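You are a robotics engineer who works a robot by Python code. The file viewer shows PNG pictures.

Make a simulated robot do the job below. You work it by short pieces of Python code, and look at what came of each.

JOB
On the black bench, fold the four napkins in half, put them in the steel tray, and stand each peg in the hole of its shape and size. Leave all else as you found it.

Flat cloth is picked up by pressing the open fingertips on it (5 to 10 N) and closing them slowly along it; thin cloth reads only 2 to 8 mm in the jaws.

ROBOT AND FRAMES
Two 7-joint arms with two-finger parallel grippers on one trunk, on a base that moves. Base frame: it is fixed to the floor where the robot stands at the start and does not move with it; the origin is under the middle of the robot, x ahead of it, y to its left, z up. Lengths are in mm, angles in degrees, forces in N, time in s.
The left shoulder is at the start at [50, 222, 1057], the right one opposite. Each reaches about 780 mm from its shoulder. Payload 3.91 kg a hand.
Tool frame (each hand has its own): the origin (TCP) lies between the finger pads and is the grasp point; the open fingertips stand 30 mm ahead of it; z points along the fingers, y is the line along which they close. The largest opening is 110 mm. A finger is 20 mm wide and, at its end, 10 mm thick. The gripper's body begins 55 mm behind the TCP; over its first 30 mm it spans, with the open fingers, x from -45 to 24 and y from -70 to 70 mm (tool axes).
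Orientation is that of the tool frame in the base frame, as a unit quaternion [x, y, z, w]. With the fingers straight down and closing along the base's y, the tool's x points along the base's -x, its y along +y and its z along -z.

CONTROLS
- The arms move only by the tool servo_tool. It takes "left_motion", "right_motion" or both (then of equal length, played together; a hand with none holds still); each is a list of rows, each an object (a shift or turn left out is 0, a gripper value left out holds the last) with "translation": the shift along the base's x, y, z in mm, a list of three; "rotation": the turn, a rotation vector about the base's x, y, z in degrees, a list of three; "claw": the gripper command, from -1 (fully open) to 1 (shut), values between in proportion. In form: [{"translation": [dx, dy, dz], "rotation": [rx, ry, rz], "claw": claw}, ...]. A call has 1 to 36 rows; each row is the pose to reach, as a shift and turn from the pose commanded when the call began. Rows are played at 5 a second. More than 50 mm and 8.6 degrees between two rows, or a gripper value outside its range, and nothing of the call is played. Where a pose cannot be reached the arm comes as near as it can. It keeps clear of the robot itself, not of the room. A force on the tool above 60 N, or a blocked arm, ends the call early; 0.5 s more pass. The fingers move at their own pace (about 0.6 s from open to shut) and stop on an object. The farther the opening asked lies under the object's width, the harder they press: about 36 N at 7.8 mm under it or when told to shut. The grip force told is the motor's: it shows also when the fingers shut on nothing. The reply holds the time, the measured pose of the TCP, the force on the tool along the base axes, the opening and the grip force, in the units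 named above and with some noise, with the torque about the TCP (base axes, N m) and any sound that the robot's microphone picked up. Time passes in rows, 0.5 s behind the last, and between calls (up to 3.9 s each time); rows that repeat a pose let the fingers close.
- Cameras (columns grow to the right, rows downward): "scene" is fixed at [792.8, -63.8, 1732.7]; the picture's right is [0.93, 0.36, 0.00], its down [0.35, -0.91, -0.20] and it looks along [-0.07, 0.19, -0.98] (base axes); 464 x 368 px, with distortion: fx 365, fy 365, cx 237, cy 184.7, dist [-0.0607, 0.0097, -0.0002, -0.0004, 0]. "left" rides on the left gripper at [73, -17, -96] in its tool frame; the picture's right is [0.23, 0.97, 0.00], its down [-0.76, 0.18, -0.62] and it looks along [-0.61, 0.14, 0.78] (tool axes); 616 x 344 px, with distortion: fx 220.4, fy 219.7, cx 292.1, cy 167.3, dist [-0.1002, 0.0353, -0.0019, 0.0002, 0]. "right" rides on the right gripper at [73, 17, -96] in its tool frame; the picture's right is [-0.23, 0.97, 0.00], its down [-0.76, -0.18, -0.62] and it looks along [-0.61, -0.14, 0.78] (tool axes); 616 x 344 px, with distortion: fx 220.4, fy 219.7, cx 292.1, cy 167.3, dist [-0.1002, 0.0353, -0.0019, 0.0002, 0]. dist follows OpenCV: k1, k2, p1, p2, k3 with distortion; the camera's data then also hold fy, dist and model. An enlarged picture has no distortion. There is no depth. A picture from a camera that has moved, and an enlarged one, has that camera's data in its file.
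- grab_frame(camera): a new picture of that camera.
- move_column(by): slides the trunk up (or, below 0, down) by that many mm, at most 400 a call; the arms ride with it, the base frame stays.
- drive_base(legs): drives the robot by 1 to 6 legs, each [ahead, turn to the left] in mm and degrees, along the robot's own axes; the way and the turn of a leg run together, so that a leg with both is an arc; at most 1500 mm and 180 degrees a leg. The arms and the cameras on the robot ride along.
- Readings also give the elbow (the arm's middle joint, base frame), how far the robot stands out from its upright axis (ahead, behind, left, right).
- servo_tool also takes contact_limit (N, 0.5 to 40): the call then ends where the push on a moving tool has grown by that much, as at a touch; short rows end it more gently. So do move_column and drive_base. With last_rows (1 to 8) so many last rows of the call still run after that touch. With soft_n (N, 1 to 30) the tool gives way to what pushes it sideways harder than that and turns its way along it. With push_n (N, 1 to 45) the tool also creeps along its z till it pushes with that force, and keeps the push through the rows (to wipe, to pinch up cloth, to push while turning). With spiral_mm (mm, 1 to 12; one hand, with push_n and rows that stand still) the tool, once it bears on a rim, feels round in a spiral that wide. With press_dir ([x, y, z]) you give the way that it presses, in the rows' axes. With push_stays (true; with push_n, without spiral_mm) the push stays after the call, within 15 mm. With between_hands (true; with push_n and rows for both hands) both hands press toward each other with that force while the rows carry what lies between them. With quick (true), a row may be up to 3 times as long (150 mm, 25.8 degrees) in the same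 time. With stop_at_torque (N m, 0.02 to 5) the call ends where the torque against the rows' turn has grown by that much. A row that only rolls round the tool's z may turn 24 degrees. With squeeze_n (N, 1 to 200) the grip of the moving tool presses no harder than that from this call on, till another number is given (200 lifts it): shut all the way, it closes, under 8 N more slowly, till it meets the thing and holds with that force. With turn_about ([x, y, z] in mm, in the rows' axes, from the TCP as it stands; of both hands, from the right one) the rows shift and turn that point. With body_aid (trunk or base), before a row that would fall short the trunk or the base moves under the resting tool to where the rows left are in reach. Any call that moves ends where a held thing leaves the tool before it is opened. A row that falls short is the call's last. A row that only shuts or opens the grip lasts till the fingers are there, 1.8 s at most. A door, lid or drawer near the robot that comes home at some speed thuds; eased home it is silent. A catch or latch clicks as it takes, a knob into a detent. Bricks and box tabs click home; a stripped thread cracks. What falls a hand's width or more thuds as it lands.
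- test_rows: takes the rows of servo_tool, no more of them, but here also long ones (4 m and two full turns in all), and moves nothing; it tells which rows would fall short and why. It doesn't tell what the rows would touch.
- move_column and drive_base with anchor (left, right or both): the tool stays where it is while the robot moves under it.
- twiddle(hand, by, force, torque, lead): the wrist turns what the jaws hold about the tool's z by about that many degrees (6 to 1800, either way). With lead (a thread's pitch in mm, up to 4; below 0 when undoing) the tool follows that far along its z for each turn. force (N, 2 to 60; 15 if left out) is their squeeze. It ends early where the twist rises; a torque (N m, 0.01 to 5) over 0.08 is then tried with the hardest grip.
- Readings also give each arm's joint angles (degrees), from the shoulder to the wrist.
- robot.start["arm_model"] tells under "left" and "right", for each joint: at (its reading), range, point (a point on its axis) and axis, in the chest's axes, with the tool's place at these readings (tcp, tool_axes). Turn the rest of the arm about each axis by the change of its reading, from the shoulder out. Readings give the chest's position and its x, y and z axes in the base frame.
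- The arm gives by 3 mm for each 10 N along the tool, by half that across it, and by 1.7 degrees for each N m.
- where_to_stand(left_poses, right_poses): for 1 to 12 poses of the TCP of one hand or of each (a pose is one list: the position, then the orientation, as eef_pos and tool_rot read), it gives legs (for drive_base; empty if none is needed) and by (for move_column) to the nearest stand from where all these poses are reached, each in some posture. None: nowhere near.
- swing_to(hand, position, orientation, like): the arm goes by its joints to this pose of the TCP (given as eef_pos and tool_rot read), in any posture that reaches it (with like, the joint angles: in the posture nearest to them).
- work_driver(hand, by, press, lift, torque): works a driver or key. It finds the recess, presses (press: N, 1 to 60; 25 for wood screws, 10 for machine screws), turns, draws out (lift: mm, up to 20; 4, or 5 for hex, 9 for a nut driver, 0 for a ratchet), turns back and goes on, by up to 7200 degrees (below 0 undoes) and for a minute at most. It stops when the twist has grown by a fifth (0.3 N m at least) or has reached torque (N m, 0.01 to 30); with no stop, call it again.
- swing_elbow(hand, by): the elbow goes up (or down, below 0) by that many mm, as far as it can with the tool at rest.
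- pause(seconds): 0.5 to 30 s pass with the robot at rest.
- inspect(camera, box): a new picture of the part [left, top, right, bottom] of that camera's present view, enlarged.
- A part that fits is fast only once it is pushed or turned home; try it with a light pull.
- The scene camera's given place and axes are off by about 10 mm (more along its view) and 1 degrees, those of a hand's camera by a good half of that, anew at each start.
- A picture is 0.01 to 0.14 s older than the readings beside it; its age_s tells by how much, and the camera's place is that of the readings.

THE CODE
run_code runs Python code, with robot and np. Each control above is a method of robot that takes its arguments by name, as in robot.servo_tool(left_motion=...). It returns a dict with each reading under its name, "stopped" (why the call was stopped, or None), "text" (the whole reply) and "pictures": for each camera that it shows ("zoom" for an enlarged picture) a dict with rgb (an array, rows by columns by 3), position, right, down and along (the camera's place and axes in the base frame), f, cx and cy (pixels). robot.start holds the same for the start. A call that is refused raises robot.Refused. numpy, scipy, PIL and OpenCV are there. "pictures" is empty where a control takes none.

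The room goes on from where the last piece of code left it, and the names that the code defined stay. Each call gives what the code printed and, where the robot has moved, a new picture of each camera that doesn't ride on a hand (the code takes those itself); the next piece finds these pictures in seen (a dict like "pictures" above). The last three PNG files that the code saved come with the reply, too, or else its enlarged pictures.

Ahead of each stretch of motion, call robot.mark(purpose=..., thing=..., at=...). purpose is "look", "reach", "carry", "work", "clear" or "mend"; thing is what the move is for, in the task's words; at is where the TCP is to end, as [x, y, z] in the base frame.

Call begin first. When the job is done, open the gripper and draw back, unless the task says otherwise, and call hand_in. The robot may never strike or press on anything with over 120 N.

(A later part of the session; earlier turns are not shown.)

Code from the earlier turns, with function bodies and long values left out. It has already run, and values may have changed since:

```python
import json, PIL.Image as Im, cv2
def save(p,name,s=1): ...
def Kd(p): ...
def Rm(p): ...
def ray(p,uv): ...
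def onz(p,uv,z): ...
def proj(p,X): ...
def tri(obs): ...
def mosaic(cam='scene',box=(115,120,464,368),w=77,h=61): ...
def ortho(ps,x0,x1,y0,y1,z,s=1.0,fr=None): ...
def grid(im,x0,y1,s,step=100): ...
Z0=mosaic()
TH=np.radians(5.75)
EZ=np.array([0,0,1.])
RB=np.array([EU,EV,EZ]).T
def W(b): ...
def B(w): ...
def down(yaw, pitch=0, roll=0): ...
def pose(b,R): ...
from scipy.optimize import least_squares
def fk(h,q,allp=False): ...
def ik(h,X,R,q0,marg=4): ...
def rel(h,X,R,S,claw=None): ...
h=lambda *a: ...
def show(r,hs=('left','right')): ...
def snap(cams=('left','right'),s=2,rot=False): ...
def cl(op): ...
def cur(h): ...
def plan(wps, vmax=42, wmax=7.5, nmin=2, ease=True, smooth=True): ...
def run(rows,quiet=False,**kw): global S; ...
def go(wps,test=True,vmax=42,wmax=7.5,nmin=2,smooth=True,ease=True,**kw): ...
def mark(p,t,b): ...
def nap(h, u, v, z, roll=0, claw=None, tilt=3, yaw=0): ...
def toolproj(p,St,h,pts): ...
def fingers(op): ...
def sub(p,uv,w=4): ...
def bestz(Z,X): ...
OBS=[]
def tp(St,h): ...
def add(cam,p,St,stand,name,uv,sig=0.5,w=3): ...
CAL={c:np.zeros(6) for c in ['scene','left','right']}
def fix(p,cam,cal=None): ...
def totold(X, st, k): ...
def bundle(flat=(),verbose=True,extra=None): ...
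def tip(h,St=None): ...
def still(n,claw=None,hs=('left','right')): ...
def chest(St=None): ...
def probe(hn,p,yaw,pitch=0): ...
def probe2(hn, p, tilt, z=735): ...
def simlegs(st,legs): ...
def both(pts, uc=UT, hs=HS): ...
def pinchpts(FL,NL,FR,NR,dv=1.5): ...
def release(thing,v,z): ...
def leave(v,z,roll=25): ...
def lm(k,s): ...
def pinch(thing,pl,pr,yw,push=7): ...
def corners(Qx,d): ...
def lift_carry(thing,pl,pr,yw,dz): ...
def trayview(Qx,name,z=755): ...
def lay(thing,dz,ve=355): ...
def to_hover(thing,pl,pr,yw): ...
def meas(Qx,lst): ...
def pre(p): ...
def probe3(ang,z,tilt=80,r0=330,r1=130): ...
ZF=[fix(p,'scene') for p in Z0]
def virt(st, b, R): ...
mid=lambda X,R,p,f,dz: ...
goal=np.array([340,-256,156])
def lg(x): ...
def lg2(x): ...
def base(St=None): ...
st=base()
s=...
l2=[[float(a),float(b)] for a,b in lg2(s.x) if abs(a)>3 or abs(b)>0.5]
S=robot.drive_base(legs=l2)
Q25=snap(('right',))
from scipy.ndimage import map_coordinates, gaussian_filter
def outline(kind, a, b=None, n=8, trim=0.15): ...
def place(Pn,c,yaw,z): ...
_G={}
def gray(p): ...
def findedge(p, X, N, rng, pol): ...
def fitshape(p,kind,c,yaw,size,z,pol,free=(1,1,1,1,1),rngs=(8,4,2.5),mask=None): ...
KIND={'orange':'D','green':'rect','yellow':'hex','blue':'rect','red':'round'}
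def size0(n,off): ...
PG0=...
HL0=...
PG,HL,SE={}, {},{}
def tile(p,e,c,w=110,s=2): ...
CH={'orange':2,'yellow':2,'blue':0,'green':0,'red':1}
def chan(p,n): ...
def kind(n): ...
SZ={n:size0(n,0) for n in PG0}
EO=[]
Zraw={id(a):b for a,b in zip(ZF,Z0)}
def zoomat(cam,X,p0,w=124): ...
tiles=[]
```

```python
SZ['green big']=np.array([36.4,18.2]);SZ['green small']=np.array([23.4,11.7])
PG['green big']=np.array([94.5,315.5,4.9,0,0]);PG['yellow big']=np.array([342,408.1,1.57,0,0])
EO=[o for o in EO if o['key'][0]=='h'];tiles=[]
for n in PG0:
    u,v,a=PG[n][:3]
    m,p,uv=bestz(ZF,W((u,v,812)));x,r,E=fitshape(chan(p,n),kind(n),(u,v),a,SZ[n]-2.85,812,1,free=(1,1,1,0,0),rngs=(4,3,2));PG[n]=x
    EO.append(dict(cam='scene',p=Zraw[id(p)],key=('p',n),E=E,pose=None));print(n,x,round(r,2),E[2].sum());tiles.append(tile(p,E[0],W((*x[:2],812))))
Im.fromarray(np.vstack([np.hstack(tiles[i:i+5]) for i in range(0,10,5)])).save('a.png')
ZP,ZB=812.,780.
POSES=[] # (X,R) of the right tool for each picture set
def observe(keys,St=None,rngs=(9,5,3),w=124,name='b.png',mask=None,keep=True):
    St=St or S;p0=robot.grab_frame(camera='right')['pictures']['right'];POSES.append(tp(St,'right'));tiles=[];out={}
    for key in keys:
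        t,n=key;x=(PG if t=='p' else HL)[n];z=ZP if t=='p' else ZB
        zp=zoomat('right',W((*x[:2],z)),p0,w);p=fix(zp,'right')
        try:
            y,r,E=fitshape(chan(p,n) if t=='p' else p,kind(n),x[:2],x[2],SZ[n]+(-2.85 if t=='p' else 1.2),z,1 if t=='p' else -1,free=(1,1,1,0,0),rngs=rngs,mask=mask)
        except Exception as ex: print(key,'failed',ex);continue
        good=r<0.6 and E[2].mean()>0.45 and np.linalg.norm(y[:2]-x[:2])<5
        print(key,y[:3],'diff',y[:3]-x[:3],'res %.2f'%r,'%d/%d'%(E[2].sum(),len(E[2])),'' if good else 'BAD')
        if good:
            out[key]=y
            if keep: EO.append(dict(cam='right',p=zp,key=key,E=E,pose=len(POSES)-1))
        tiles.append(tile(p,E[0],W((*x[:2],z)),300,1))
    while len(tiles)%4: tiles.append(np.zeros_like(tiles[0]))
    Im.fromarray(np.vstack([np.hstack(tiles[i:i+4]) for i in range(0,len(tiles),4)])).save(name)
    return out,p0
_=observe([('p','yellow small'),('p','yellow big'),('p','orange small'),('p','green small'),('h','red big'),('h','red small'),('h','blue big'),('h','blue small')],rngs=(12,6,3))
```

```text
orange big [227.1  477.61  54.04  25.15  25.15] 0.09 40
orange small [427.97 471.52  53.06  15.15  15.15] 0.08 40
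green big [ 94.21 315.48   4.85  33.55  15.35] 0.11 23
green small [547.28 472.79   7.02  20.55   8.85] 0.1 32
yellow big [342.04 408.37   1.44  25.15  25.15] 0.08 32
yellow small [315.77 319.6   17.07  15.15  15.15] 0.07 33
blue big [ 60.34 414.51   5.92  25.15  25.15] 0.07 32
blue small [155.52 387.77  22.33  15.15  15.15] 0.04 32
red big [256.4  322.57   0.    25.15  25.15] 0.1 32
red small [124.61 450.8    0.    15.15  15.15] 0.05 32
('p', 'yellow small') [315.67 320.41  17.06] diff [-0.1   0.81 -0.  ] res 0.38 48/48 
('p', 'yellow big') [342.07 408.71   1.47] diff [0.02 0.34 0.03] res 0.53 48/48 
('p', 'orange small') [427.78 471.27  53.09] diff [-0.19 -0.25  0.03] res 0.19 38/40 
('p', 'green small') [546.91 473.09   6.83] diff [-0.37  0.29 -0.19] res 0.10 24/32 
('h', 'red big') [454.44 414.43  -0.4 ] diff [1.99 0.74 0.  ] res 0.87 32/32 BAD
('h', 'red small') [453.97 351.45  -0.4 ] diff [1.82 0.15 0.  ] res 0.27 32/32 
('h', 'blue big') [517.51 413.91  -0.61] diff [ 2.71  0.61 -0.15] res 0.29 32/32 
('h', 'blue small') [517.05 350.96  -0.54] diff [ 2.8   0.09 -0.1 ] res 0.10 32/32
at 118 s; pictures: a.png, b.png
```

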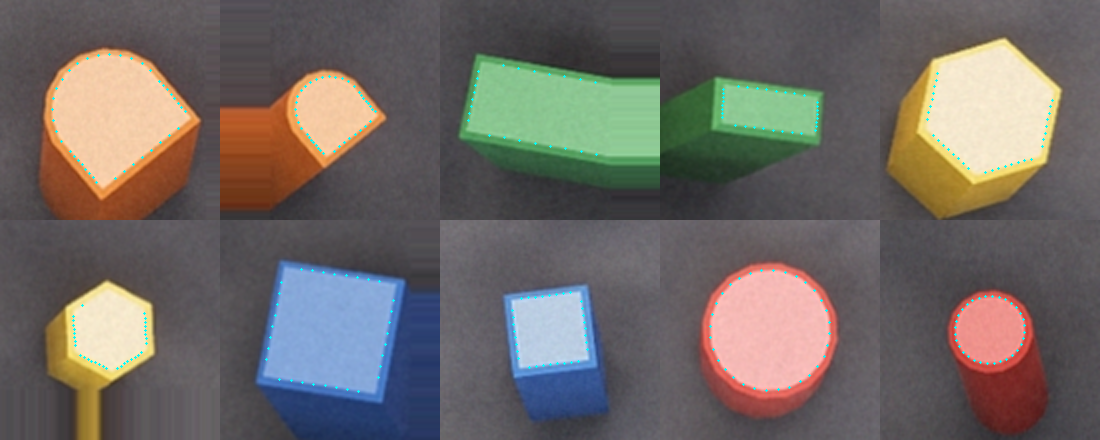

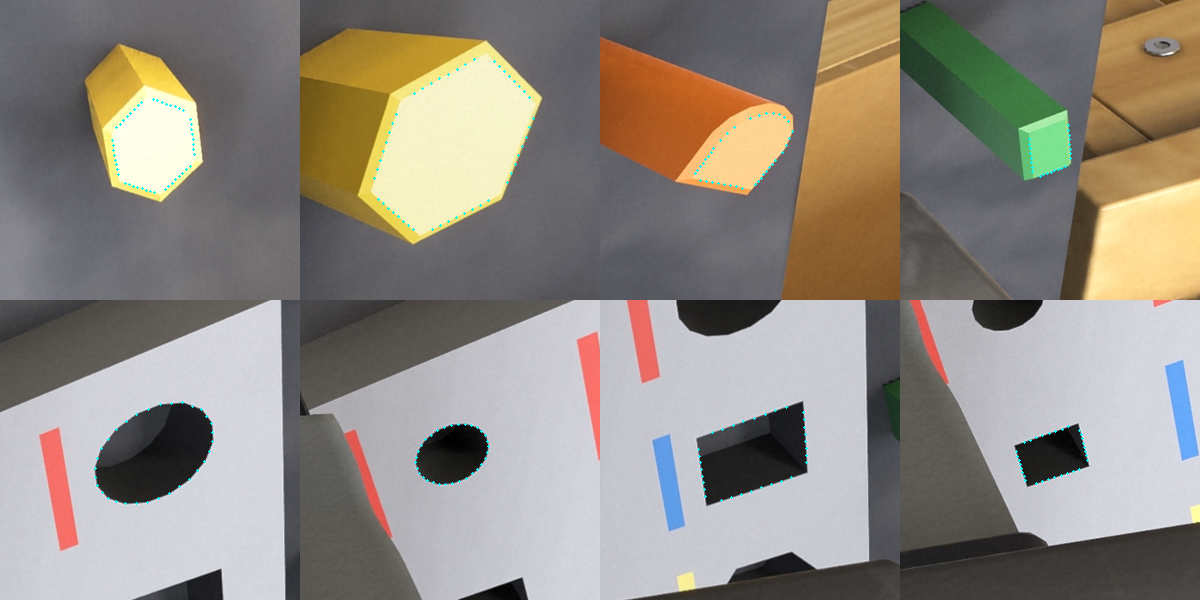

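```python
from scipy.sparse import lil_matrix
CAL0={k:v.copy() for k,v in CAL.items()}
COLS=['red','blue','yellow','green','orange']
BD=np.array([*HL['red big'][:2],-0.41,62.33,62.43]);OFF=np.array([-2.85,1.2])
def holexy(bd,n):
    c,s=n.split();i=COLS.index(c);j=0 if s=='big' else 1;a=np.radians(bd[2])
    return bd[:2]+np.array([[np.cos(a),-np.sin(a)],[np.sin(a),np.cos(a)]])@[bd[3]*i,-bd[4]*j]
def fproj(p,X):
    c=(X-p['position'])@Rm(p);return c[:,:2]/c[:,2:]*p['f']+[p['cx'],p['cy']]
NU={}
FOBS=[o for o in OBS if o[0]=='right' and not isinstance(o[4],str)]
EXTRA=[]
def solve2(verbose=True):
    global ZP,ZB,BD,OFF
    names=list(PG0);poses=sorted({o['pose'] for o in EO if o['pose'] is not None})
    x0=np.r_[CAL['scene'],CAL['right'],ZP,ZB,BD,OFF,np.concatenate([PG[n][:3] for n in names]),np.concatenate([NU.get(k,np.zeros(6)) for k in poses])]
    iP=21;iN=iP+30
    def res(o,x):
        t,n=o['key'];p=fix(o['p'],o['cam'],x[:6] if o['cam']=='scene' else x[6:12])
        if t=='p': j=iP+3*names.index(n);X=place(outline(kind(n),*(SZ[n]+x[19])),x[j:j+2],x[j+2],x[12])[0]
        else: X=place(outline(kind(n),*(SZ[n]+x[20])),holexy(x[14:19],n),x[16],x[13])[0]
        if o['pose'] is not None:
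            j=iN+6*poses.index(o['pose']);T=POSES[o['pose']][0];X=X+x[j:j+3]+np.cross(np.radians(x[j+3:j+6]),X-T)
        e,nn,ok=o['E'];return ((fproj(p,X[ok])-e)*nn).sum(1)/(0.5 if o['cam']=='scene' else 1.5)
    def pri(x):
        r=[(x[:6]-CAL0['scene'])/[6,6,3,.4,.4,.4],(x[6:12]-CAL0['right'])/[1.5,1.5,1.5,.3,.3,.3],x[iN:]/np.tile([.4,.4,.4,.08,.08,.08],len(poses)),[(x[iP+3*i+2])/5 for i,n in enumerate(names) if kind(n)=='round'],[(x[12]-812.5)/1.0]]
        for cam,p,T,k,n,uv,sig in FOBS: r.append((proj(fix(p,cam,x[6:12]),T[0]+T[1].apply(n))-uv)/(sig*2))
        for fn in EXTRA: r.append(fn(x[6:12]))
        return np.concatenate(r)
    def cols(o):
        t,n=o['key'];c=list(range(0,6) if o['cam']=='scene' else range(6,12))
        c+=[12,19]+list(range(iP+3*names.index(n),iP+3*names.index(n)+3)) if t=='p' else list(range(13,19))+[20]
        if o['pose'] is not None: j=iN+6*poses.index(o['pose']);c+=list(range(j,j+6))
        return c
    x=x0.copy()
    for it in range(4):
        H=np.zeros((len(x),len(x)));g=np.zeros(len(x))
        for fn,c,rob in [((lambda y,o=o:res(o,y)),cols(o),True) for o in EO]+[(pri,list(range(len(x))),False)]:
            r=fn(x);J=np.zeros((len(r),len(c)))
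            for a,j in enumerate(c):
                y=x.copy();y[j]+=1e-3;J[:,a]=(fn(y)-r)/1e-3
            w=1/np.sqrt(1+(r/1.5)**2) if rob else np.ones(len(r))
            H[np.ix_(c,c)]+=J.T@(J*w[:,None]);g[c]+=J.T@(w*r)
        dx=-np.linalg.solve(H+1e-6*np.eye(len(x)),g);x+=dx
        if np.abs(dx).max()<0.02: break
    CAL['scene']=x[:6];CAL['right']=x[6:12];ZP,ZB=x[12:14];BD=x[14:19];OFF=x[19:21]
    for i,n in enumerate(names): PG[n][:3]=x[iP+3*i:iP+3*i+3];HL[n][:2]=holexy(BD,n);HL[n][2]=BD[2]
    for i,k in enumerate(poses): NU[k]=x[iN+6*i:iN+6*i+6]
    if verbose:
        sd=np.sqrt(np.diag(np.linalg.inv(H)))
        print('scene',CAL['scene'],'right',CAL['right'],'sd',sd[6:12],'ZP %.2f ZB %.2f'%(ZP,ZB),sd[12:14],'BD',BD,'OFF',OFF)
        print('nu',[NU[k] for k in poses[-3:]]);print('rms',np.round([np.sqrt(np.mean(res(o,x)**2)) for o in EO[20:]],1)[-16:])
solve2()
GY={'orange big':-90,'orange small':-90}   # hand heading minus the peg's yaw
def gyaw(n): return PG[n][2]+GY.get(n,0)
def RH(u,v,z,yaw,claw=None): return (W((u,v,z)),down(yaw),claw)
n='orange big'
mark('reach','big orange peg',(*PG[n][:2],866))
go({'right':[RH(*PG[n][:2],866,gyaw(n),cl(48))]},vmax=40)
ob,p0=observe([('p',n),('p','yellow big')])
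save(p0,'right.png',2)
```

```text
scene [ 3.23 -2.77 -2.71 -0.57 -0.28  0.55] right [ 1.23  2.16 -0.79 -0.46 -0.22  0.07] sd [0.58 0.51 0.86 0.11 0.16 0.19] ZP 811.83 ZB 783.43 [0.8  0.84] BD [451.02 413.18  -0.42  61.9   61.97] OFF [-2.93  1.01]
nu [array([-0.01,  0.04, -0.15, -0.01, -0.02, -0.  ])]
rms [0.1 0.7 0.3 0.8 0.2 0.1 0.1]
t 119.8 stopped None
right B [226.5 477.8 866. ] F [1.4, 0.4, 0.1] M [-0.1, 0.07, 0.01] op 46.7 gf 0.0 q [ 87.  76. -86.  56. -91.  91.  -8.]
base [ 341. -256.] 155.8 out [500.0, 290.0, 500.0, 680.0] chest z 1055.8
right joints allow a turn about the tool's z of: [180.0, -160.0]
('p', 'orange big') [226.8  478.65  54.05] diff [-0.17  0.84  0.02] res 0.42 32/40 
('p', 'yellow big') [341.56 408.85   1.48] diff [0. 0. 0.] res nan 0/48 BAD
at 120 s; pictures: scene, b.png, right.png
```

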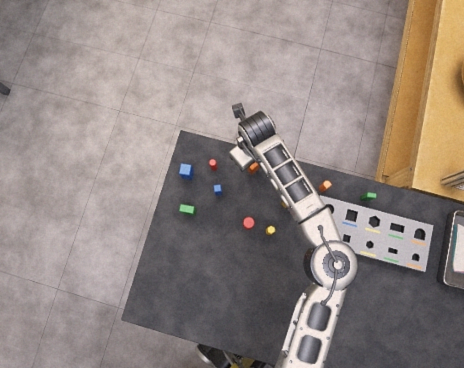

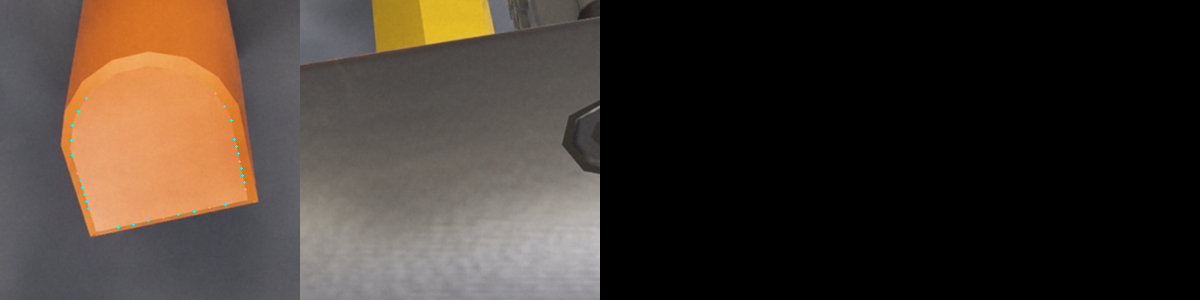

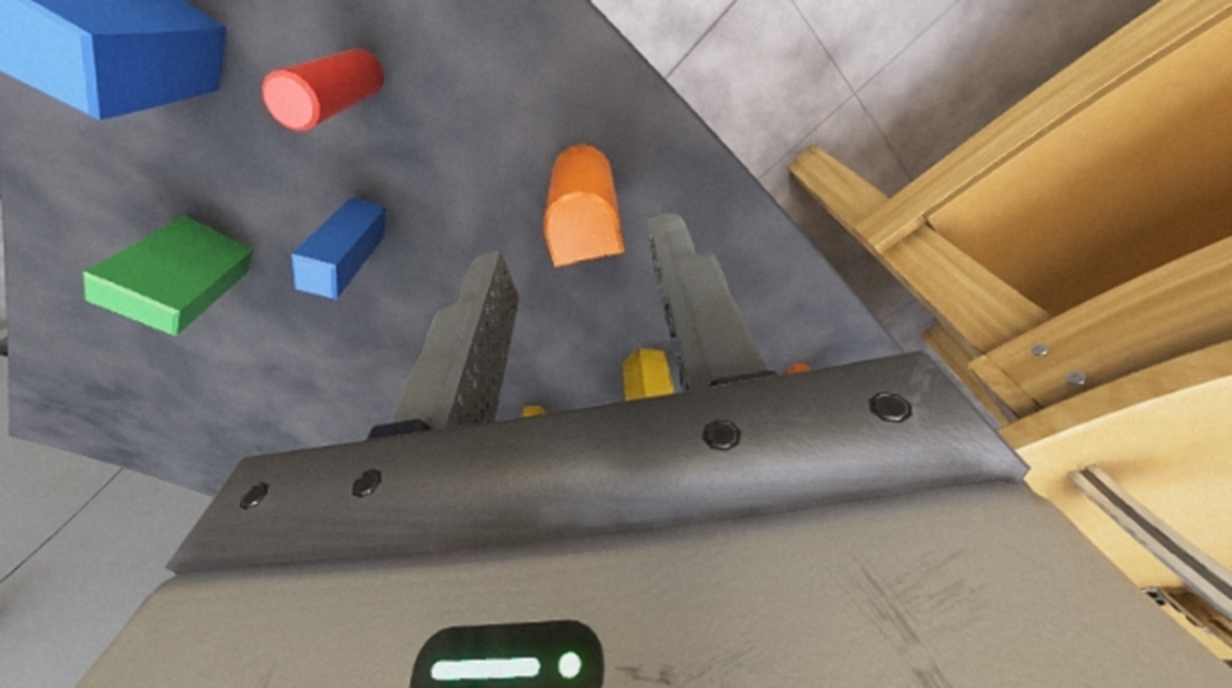

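```python
EO[:]=[o for o in EO if o['pose']!=len(POSES)-1];POSES.pop()
ob,p0=observe([('p',n),('p','red small'),('p','blue small'),('p','green big')])
solve2()
def local(key):
    # place of a peg or hole in the told frame of the last picture
    k=len(POSES)-1;t,n=key;x=(PG if t=='p' else HL)[n].copy();nu=NU.get(k,np.zeros(6));z=ZP if t=='p' else ZB
    X=W((*x[:2],z));X=X+nu[:3]+np.cross(np.radians(nu[3:]),X-POSES[k][0]);b=B(X)
    return np.array([b[0],b[1],x[2]+nu[5],b[2]])
print(local(('p',n)))
```

```text
('p', 'orange big') [226.8  478.65  54.05] diff [-0.17  0.84  0.02] res 0.40 32/40 
('p', 'red small') [124.94 451.85  -0.03] diff [0.15 0.65 0.  ] res 0.39 32/32 
('p', 'blue small') [155.87 389.7   22.29] diff [0.37 1.27 0.02] res 0.23 24/32 
('p', 'green big') [ 94.61 318.41   4.95] diff [0.4  1.98 0.18] res 0.08 24/32 
scene [ 3.07 -3.85 -3.24 -0.62 -0.25  0.61] right [ 1.47  1.84 -0.95 -0.64 -0.29  0.1 ] sd [0.52 0.48 0.81 0.09 0.1  0.11] ZP 811.53 ZB 783.35 [0.74 0.78] BD [451.44 413.12  -0.47  61.96  62.01] OFF [-2.91  1.03]
nu [array([ 0.02, -0.11, -0.07, -0.03, -0.09, -0.01]), array([-0.04,  0.15, -0.12,  0.06,  0.07,  0.01])]
rms [0.1 0.6 0.3 0.9 0.2 0.1 0.1 0.2 0.3 0.3 0.4]
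[227.17 478.31  54.09 811.41]
at 120 s; pictures: b.png
```

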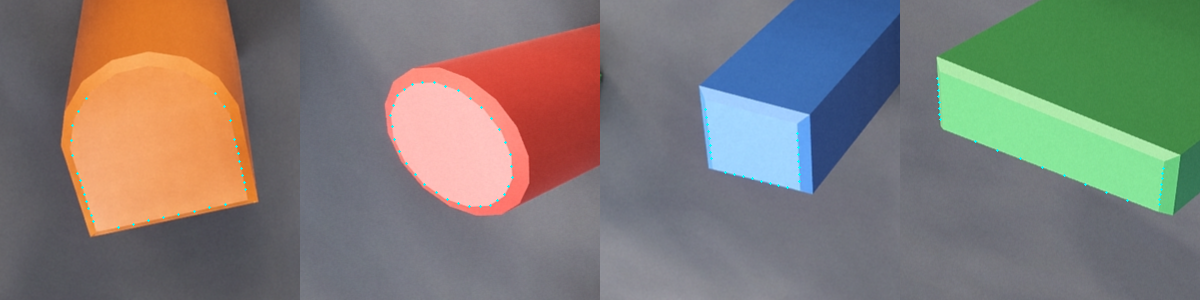

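```python
def width(n): return SZ[n][1] if n.startswith('green') else SZ[n][0]
def grasp(n,x,yaw,z=810):
    mark('reach',' '.join(n.split()[::-1])+' peg',(x[0],x[1],z))
    rows=plan({'right':[RH(x[0],x[1],z,yaw)]},vmax=20)
    L=rows['right_motion'][-1];w=width(n)
    rows['right_motion']+=[dict(L),dict(L,claw=cl(w+1)),dict(L,claw=cl(w-9))]
    run(rows)
x=local(('p',n));grasp(n,x,x[2]-90)
SG=S
zp=robot.inspect(camera='right',box=[215,60,365,200])['pictures']['zoom'];save(zp,'a.png',2)
print(B(S['right_eef_pos']),(down(x[2]-90).inv()*tp(S,'right')[1]).as_rotvec(degrees=True))
```

```text
t 121.7 stopped None
right B [227.5 478.6 809.8] F [-0.1, 2.5, 0.0] M [-0.38, 0.11, -0.04] op 19.0 gf 0.0 q [ 79.  75. -87.  55. -88.  82.  -9.]
base [ 341. -256.] 155.8 out [500.0, 290.0, 500.0, 680.0] chest z 1055.8
right joints allow a turn about the tool's z of: [180.0, -160.0]
[227.5  478.62 809.8 ] [ 0.28  0.16 -0.  ]
at 122 s; pictures: scene, a.png
```

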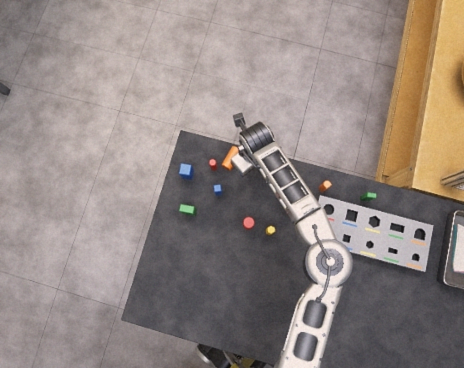

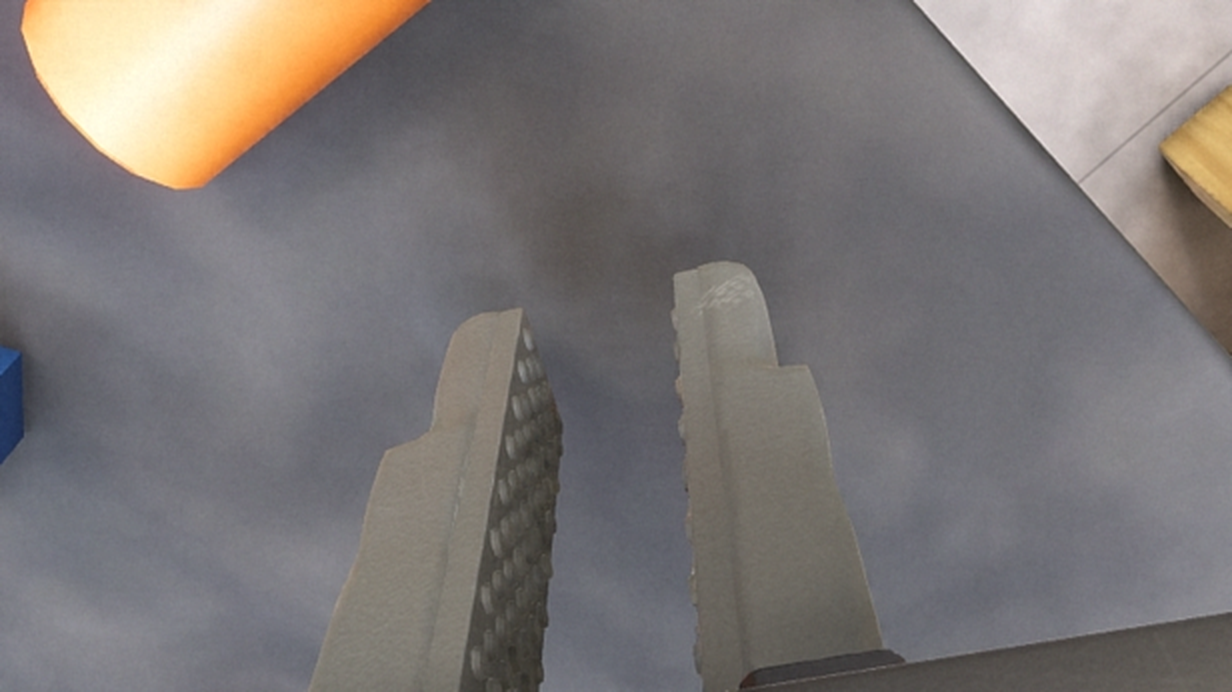

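```python
print(S['text'])
Q=snap(('right',))
z=robot.inspect(camera='scene',box=[190,125,280,197])['pictures']['zoom'];save(z,'a.png',2);zsL=z
z=robot.inspect(camera='right',box=[120,0,340,130])['pictures']['zoom'];save(z,'b.png',2);zrL=z
```

```text
t: 121.7
left_eef_pos: [501.5, -594.1, 959.5]
left_tool_rot: [0.882, 0.472, -0.002, 0.0]
left_ft_force: [-2.1, -0.3, -0.2]
left_mean force: [-1.94, -0.24, -0.19]
left_moment: [0.04, -0.32, -0.03]
left_opening: 109.8
left_grip_force: 0.0
left_joint angles: [118.0, 47.9, -105.4, 113.0, -70.9, 88.3, -43.1]
left_elbow: [568.0, -875.0, 1152.0]
right_eef_pos: [743.9, 176.5, 809.8]
right_tool_rot: [0.26, 0.965, -0.002, -0.002]
right_ft_force: [-0.1, 2.5, 0.0]
right_mean force: [-0.19, 2.43, 0.02]
right_moment: [-0.38, 0.11, -0.04]
right_opening: 19.0
right_grip_force: 0.0
right_joint angles: [79.2, 75.1, -87.2, 54.7, -87.5, 81.9, -8.8]
right_elbow: [954.0, -18.0, 1039.0]
right joints allow a turn about the tool's z of: [180.0, -160.0]
trunk travel left (down, up): [-298.0, 184.0]
robot x, y, heading: [930.6, -542.9, 161.5]
stands out: [500.0, 290.0, 500.0, 680.0]
chest position: [932.1, -542.8, 1055.8]
chest axes: [[-0.949, 0.3153, 0.0], [-0.3153, -0.949, 0.0], [0.0, 0.0, 1.0]]
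at 122 s; pictures: right.png, a.png, b.png
```

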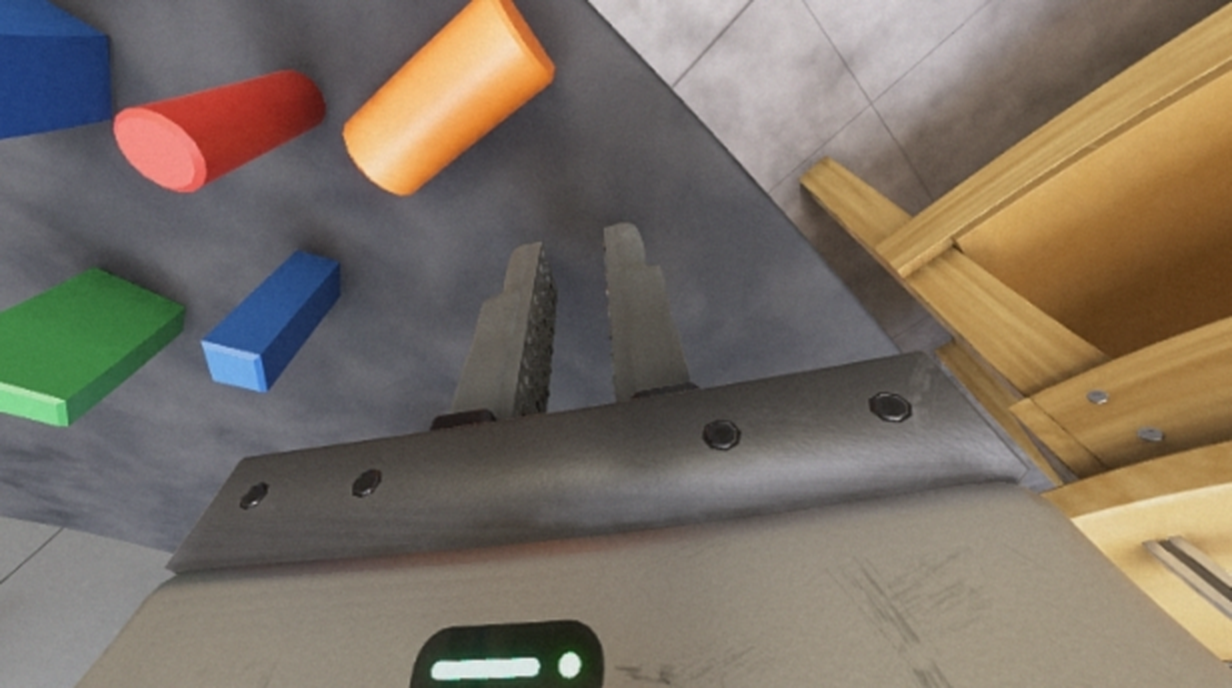

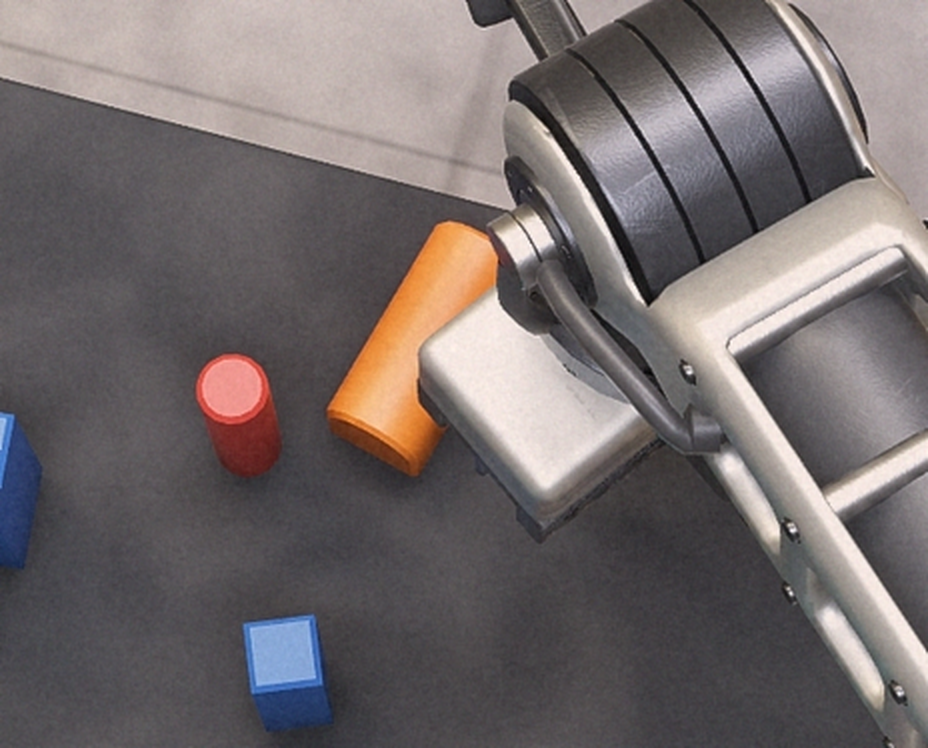

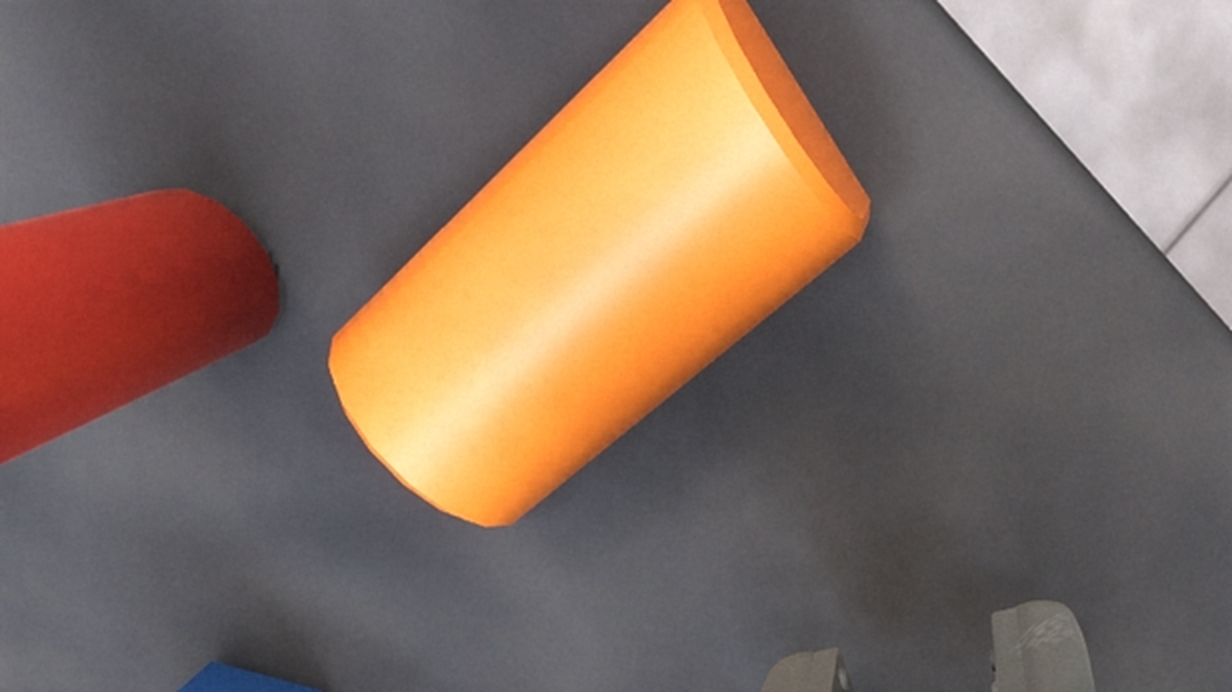

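```python
def nm(n): return ' '.join(n.split()[::-1])+' peg'
n='red small';yaw=-20
mark('reach',nm(n),(*PG[n][:2],866))
X,R=cur('right');b=B(X)
go({'right':[RH(b[0]-8,b[1]-2,852,-34,cl(28)),RH(*PG[n][:2],866,yaw,cl(42))]},vmax=28)
ob,p0=observe([('p',n),('p','blue big'),('p','blue small'),('p','green big')])
save(p0,'right.png',2)
```

```text
t 123.7 stopped None
right B [125.1 451.5 866.4] F [0.4, 0.7, -0.6] M [-0.17, -0.04, -0.09] op 41.0 gf 0.0 q [ 89.  61. -88.  48. -91.  90. -17.]
base [ 341. -256.] 155.8 out [590.0, 290.0, 500.0, 610.0] chest z 1055.9
right joints allow a turn about the tool's z of: [180.0, -150.0]
('p', 'red small') [125.92 452.7   -0.12] diff [0.96 1.19 0.  ] res 0.27 24/32 
('p', 'blue big') [ 61.69 416.72   5.67] diff [ 0.93  1.22 -0.1 ] res 0.53 32/32 
('p', 'blue small') [156.62 389.75  22.75] diff [0.93 1.04 0.58] res 0.14 11/32 BAD
('p', 'green big') [ 94.87 318.12   4.42] diff [ 0.72  1.4  -0.31] res 0.30 27/32
at 124 s; pictures: scene, b.png, right.png
```

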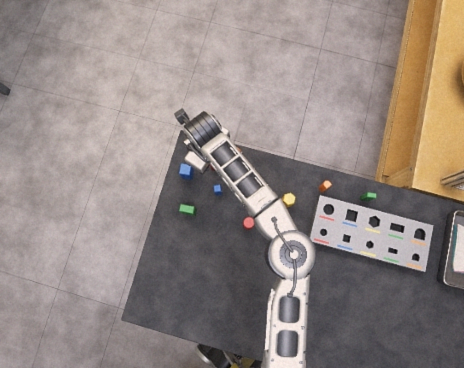

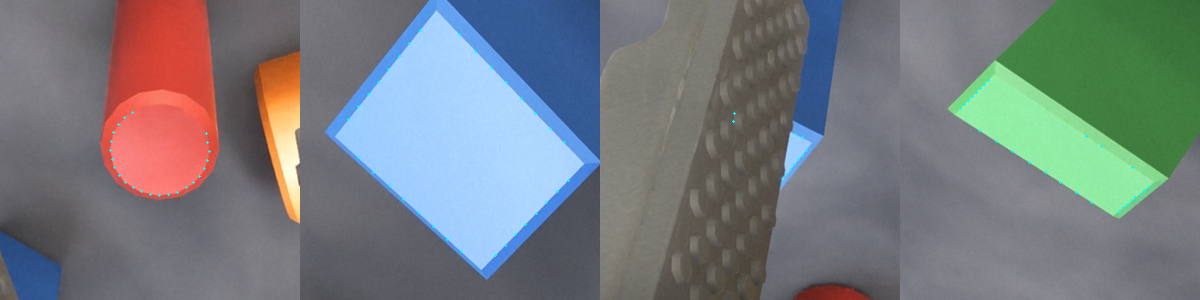

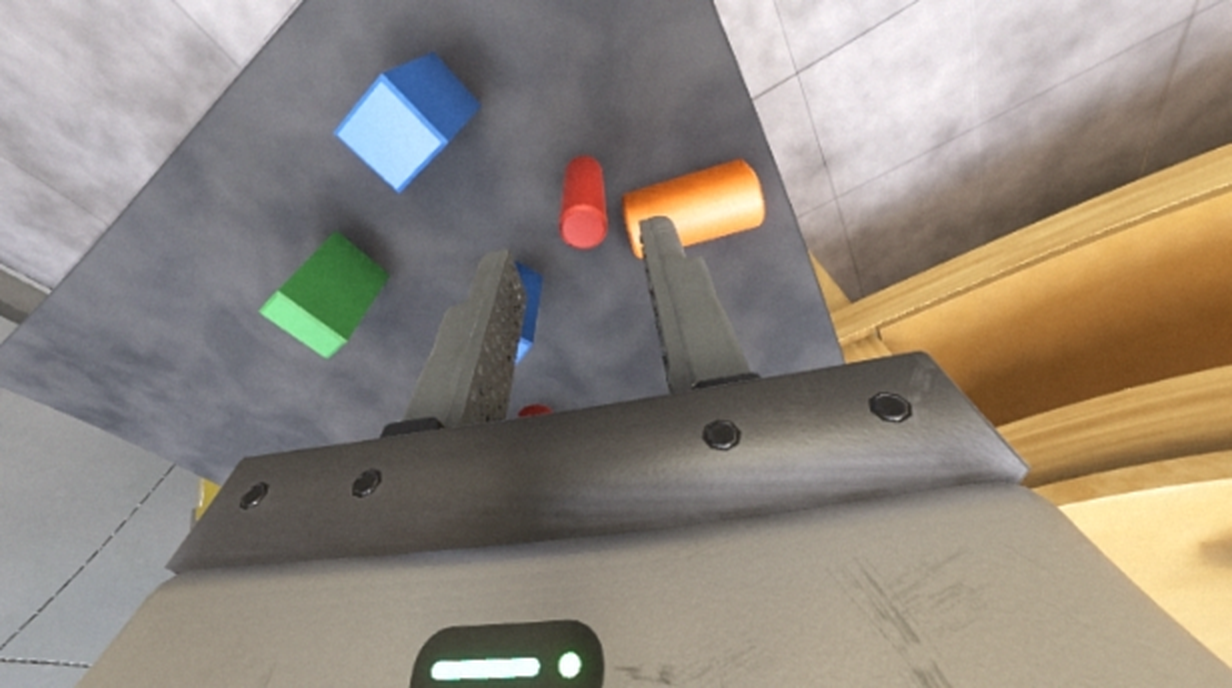

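```python
import inspect as _i
def solve2(verbose=True):
    global ZP,ZB,BD,OFF
    names=list(PG0);poses=sorted({o['pose'] for o in EO if o['pose'] is not None})
    x0=np.r_[CAL['scene'],CAL['right'],ZP,ZB,BD,OFF,np.concatenate([PG[n][:3] for n in names]),np.concatenate([NU.get(k,np.zeros(6)) for k in poses])]
    iP=21;iN=iP+30
    def res(o,x):
        t,n=o['key'];p=fix(o['p'],o['cam'],x[:6] if o['cam']=='scene' else x[6:12])
        if t=='p': j=iP+3*names.index(n);X=place(outline(kind(n),*(SZ[n]+x[19])),x[j:j+2],x[j+2],x[12])[0]
        else: X=place(outline(kind(n),*(SZ[n]+x[20])),holexy(x[14:19],n),x[16],x[13])[0]
        if o['pose'] is not None:
            j=iN+6*poses.index(o['pose']);T=POSES[o['pose']][0];X=X+x[j:j+3]+np.cross(np.radians(x[j+3:j+6]),X-T)
        e,nn,ok=o['E'];return ((fproj(p,X[ok])-e)*nn).sum(1)/(0.5 if o['cam']=='scene' else 1.5)
    def pri(x):
        r=[(x[:6]-CAL0['scene'])/[6,6,3,.4,.4,.4],(x[6:12]-CAL0['right'])/[1.,1.,1.,.25,.25,.25],x[iN:]/np.tile([.8,.8,.4,.1,.1,.1],len(poses)),[(x[iP+3*i+2])/5 for i,n in enumerate(names) if kind(n)=='round'],[(x[12]-812)/1.0]]
        for cam,p,T,k,n,uv,sig in FOBS: r.append((proj(fix(p,cam,x[6:12]),T[0]+T[1].apply(n))-uv)/(sig*2))
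        for fn in EXTRA: r.append(fn(x[6:12]))
        return np.concatenate(r)
    def cols(o):
        t,n=o['key'];c=list(range(0,6) if o['cam']=='scene' else range(6,12))
        c+=[12,19]+list(range(iP+3*names.index(n),iP+3*names.index(n)+3)) if t=='p' else list(range(13,19))+[20]
        if o['pose'] is not None: j=iN+6*poses.index(o['pose']);c+=list(range(j,j+6))
        return c
    x=x0.copy()
    for it in range(4):
        H=np.zeros((len(x),len(x)));g=np.zeros(len(x))
        for fn,c,rob in [((lambda y,o=o:res(o,y)),cols(o),True) for o in EO]+[(pri,list(range(len(x))),False)]:
            r=fn(x);J=np.zeros((len(r),len(c)))
            for a,j in enumerate(c):
                y=x.copy();y[j]+=1e-3;J[:,a]=(fn(y)-r)/1e-3
            w=1/(1+(r/(4 if it==0 else 1.5))**2)**(0.5 if it<2 else 1) if rob else np.ones(len(r))
            H[np.ix_(c,c)]+=J.T@(J*w[:,None]);g[c]+=J.T@(w*r)
        dx=-np.linalg.solve(H+1e-6*np.eye(len(x)),g);x+=dx
    CAL['scene']=x[:6];CAL['right']=x[6:12];ZP,ZB=x[12:14];BD=x[14:19];OFF=x[19:21]
    for i,n in enumerate(names): PG[n][:3]=x[iP+3*i:iP+3*i+3];HL[n][:2]=holexy(BD,n);HL[n][2]=BD[2]
    for i,k in enumerate(poses): NU[k]=x[iN+6*i:iN+6*i+6]
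    if verbose:
        print('right',CAL['right'],'ZP %.2f ZB %.2f'%(ZP,ZB),'BD',BD,'OFF',OFF)
        print('nu',[NU[k] for k in poses[-2:]]);print('rms',np.round([np.sqrt(np.mean(res(o,x)**2)) for o in EO[20:]],1)[-10:])
solve2();x=local(('p',n));print(x)
mark('reach',nm(n),(*x[:2],812))
go({'right':[RH(*x[:2],812,yaw)]},vmax=12)
zp=robot.inspect(camera='right',box=[215,60,365,200])['pictures']['zoom'];save(zp,'a.png',2)
```

```text
right [ 1.55  1.7  -0.88 -0.66 -0.35  0.13] ZP 811.37 ZB 783.25 BD [451.72 413.02  -0.56  61.95  62.01] OFF [-2.92  1.03]
nu [array([-0.41, -0.21, -0.06,  0.06,  0.11,  0.05]), array([ 0.48,  0.64,  0.01,  0.04, -0.02, -0.05])]
rms [0.2 0.1 0.1 0.2 0.3 0.3 0.4 0.2 0.2 0.1]
[125.89 452.61  -0.4  811.38]
t 125.2 stopped None
right B [125.3 451.9 811.8] F [-0.5, 2.6, -0.7] M [-0.43, -0.12, 0.04] op 41.0 gf 0.0 q [ 82.  60. -88.  46. -89.  84. -18.]
base [ 341. -256.] 155.8 out [590.0, 290.0, 500.0, 610.0] chest z 1055.9
right joints allow a turn about the tool's z of: [190.0, -150.0]
at 125 s; pictures: scene, a.png
```

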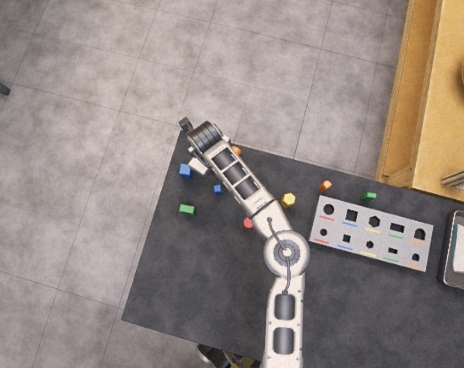

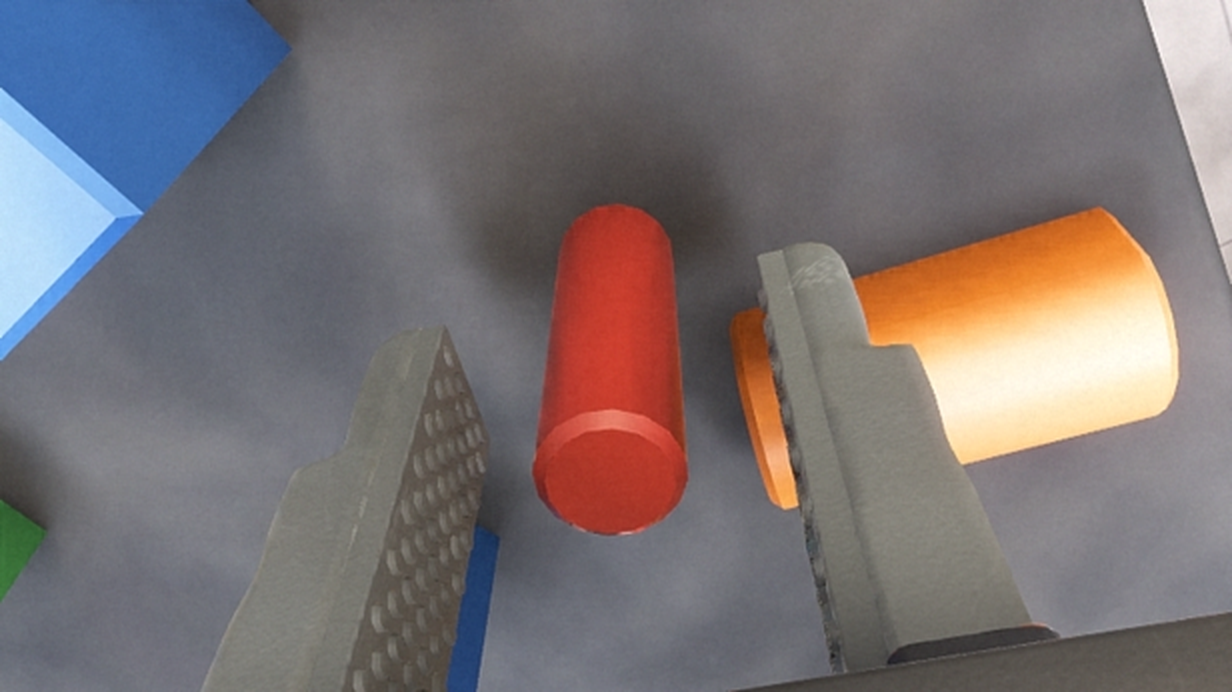

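```python
def shut(n,sq=15):
    w=width(n)
    rows={'right_motion':[dict(translation=[0,0,0],claw=c) for c in [cl(w+8),1,1,1]]}
    run(rows,squeeze_n=sq)
shut(n)
SG=S
zp=robot.inspect(camera='right',box=[215,60,365,200])['pictures']['zoom'];save(zp,'a.png',2)
```

```text
t 127.2 stopped None
right B [126.  452.8 812. ] F [-0.3, 1.9, -0.2] M [-0.32, -0.22, 0.02] op 17.5 gf 13.9 q [ 82.  60. -88.  47. -89.  83. -18.]
base [ 341. -256.] 155.8 out [590.0, 290.0, 500.0, 620.0] chest z 1055.9
right joints allow a turn about the tool's z of: [190.0, -150.0]
at 127 s; pictures: scene, a.png
```

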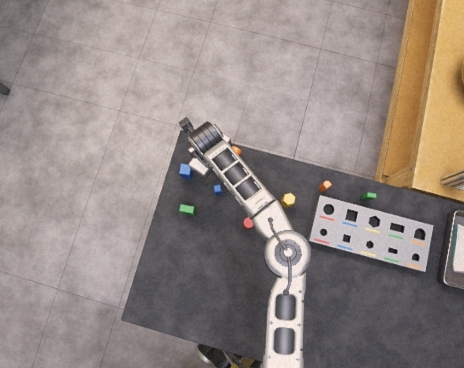

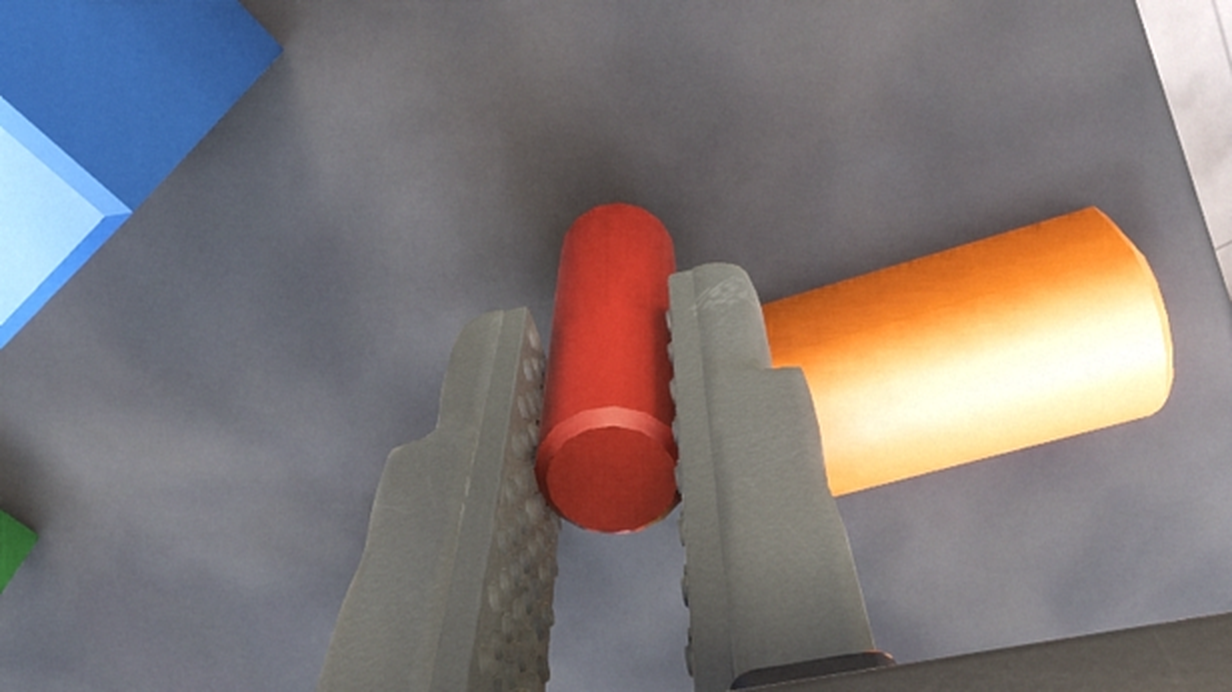

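```python
def verts(kd,a,b=None):
    b=a if b is None else b
    if kd=='rect': return np.array([(-a/2,-b/2),(a/2,-b/2),(a/2,b/2),(-a/2,b/2)])
    if kd=='hex': t=np.radians(30+60*np.arange(6));return a/np.sqrt(3)*np.c_[np.cos(t),np.sin(t)]
    if kd=='round': t=np.linspace(0,2*np.pi,72);return a/2*np.c_[np.cos(t),np.sin(t)]
    t=np.linspace(0,np.pi,37);return np.vstack([a/2*np.c_[np.cos(t),np.sin(t)],[(-a/2,-a/2),(a/2,-a/2)]])
def heldfit(n,c,yaw,zb,p0,name='a.png'):
    zp=zoomat('right',W((*c,zb+8)),p0,104);p=fix(zp,'right');x=np.array([*c,yaw],float);kd=kind(n)
    cam=B(p['position']);V=verts(kd,*SZ[n]);Pn=outline(kd,*SZ[n],n=12)
    X,N=place(Pn,x[:2],x[2],zb+1.4);d=p['position']-X;d[:,2]=0;d/=np.linalg.norm(d,axis=1,keepdims=True);vis=(d*N).sum(1)>0.45
    Vw=B(place((V,V),x[:2],x[2],zb)[0])[:,:2]-cam[:2];d0=x[:2]-cam[:2];ang=np.arctan2(d0[0]*Vw[:,1]-d0[1]*Vw[:,0],Vw@d0);iv=[ang.argmin(),ang.argmax()]
    hs=np.linspace(3,16,8);side=np.array([-d0[1],d0[0],0])/np.linalg.norm(d0)@RB.T
    def mod(x):
        X,N=place(Pn,x[:2],x[2],zb+1.4);X,N=X[vis],N[vis];T=np.cross(N,EZ)
        Vx=place((V[iv],V[iv]),x[:2],x[2],zb)[0]
        for j,sg in ((0,-1),(1,1)):
            X=np.vstack([X,Vx[j]+hs[:,None]*EZ]);N=np.vstack([N,np.tile(sg*side,(len(hs),1))]);T=np.vstack([T,np.tile(EZ,(len(hs),1))])
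        return X,N,T
    pc=dict(p);I=np.asarray(p['rgb']).astype(float);sat=(I.max(2)-I.min(2))/(I.max(2)+20)*255;pc['rgb']=np.repeat(sat[...,None],3,2)
    for rng in (14,6,3):
        X,N,T=mod(x);e,nn,ok=findedge(pc,X,(N,T),rng,1)
        s=least_squares(lambda y:np.r_[((fproj(p,mod(y)[0])-e)*nn).sum(1)[ok],(y[2]-yaw)*(30 if kd=='round' else 0.3)],x,loss='cauchy',f_scale=max(.6,rng/5));x=s.x
    Im.fromarray(tile(p,e[ok],W((*x[:2],zb+8)),330,2)).save(name)
    print('held',x,'res %.2f'%np.median(np.abs(s.fun)),ok.sum(),len(ok));return x
def toolyaw(St=None):
    R=tp(St or S,'right')[1];v=R.apply([-1,0,0])@RB;return np.degrees(np.arctan2(v[1],v[0]))
def carry(n,yaw_to,gap=12,zc=897):
    global DZ
    b=B(S['right_eef_pos']);DZ=b[2]-750;y0=toolyaw();t=HL[n][:2];d=(t-b[:2]);L=np.linalg.norm(d);d/=L
    zc=zc+DZ-62;ze=ZB+DZ+gap;yy=lambda f:y0+(yaw_to-y0)*f
    mark('carry',nm(n),(*t,ze))
    go({'right':[RH(*b[:2],b[2]+35,y0),RH(*(b[:2]+d*18),zc-12,yy(.08)),RH(*(b[:2]+d*min(70,L/2-5)),zc,yy(.3)),RH(*(t-d*30),zc,yy(.95)),RH(*t,ze,yaw_to)]},vmax=36)
def aim(n,rel,others=(),mask=None):
    # rel: the peg's yaw minus the hand's heading
    b=B(S['right_eef_pos']);R=tp(S,'right')[1];bot=B(np.array(S['right_eef_pos'])+R.apply([0,0,DZ]))
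    def vis(X,N):
        # leave out the hole's edge where the held peg or the fingers hide it
        p=fix(p00,'right');V=verts(kind(n),*(SZ[n]+3));pts=np.vstack([place((V,V),bot[:2],toolyaw()+rel,z)[0] for z in (bot[2],bot[2]+62)])
        hulls=[cv2.convexHull(proj(p,pts).astype(np.float32))];T=tp(S,'right');o=S['right_opening']/2
        for sg in (-1,1): hulls.append(cv2.convexHull(proj(p,T[0]+T[1].apply([[a,sg*(o+t),z] for a in (-12,12) for t in (-2,19) for z in (32,-50)])).astype(np.float32)))
        hulls.append(np.array([[[0,240]],[[616,160]],[[616,344]],[[0,344]]],np.float32))
        return np.array([all(cv2.pointPolygonTest(H,(float(u),float(v)),False)<0 for H in hulls) for u,v in proj(p,X)])
    p00=robot.grab_frame(camera='right')['pictures']['right']
    ob,p0=observe([('h',m) for m in (n,)+tuple(others)],mask=vis,rngs=(12,5,3))
    solve2();hx=local(('h',n));px=heldfit(n,bot[:2],toolyaw()+rel,bot[2],p0)
    print('hole',hx,'own fit',ob.get(('h',n)),'peg in tool',R.inv().apply(W((*px[:2],bot[2]))-np.array(S['right_eef_pos'])),'corr',hx[:3]-px,'tilt',(R*down(toolyaw()).inv()).as_rotvec(degrees=True))
    save(p0,'right.png',2)
    return hx,px
carry(n,0)
p0=robot.grab_frame(camera='right')['pictures']['right'];save(p0,'right.png',2)
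```

```text
t 130.2 stopped None
right B [451.  350.9 856.8] F [-0.6, 2.2, 0.0] M [-0.47, -0.11, 0.02] op 17.5 gf 13.9 q [ 95. 126. -93. 105. -92.  91. -46.]
base [ 341. -256.] 155.8 out [460.0, 290.0, 500.0, 660.0] chest z 1056.0
right joints allow a turn about the tool's z of: [220.0, -120.0]
at 130 s; pictures: scene, right.png
```

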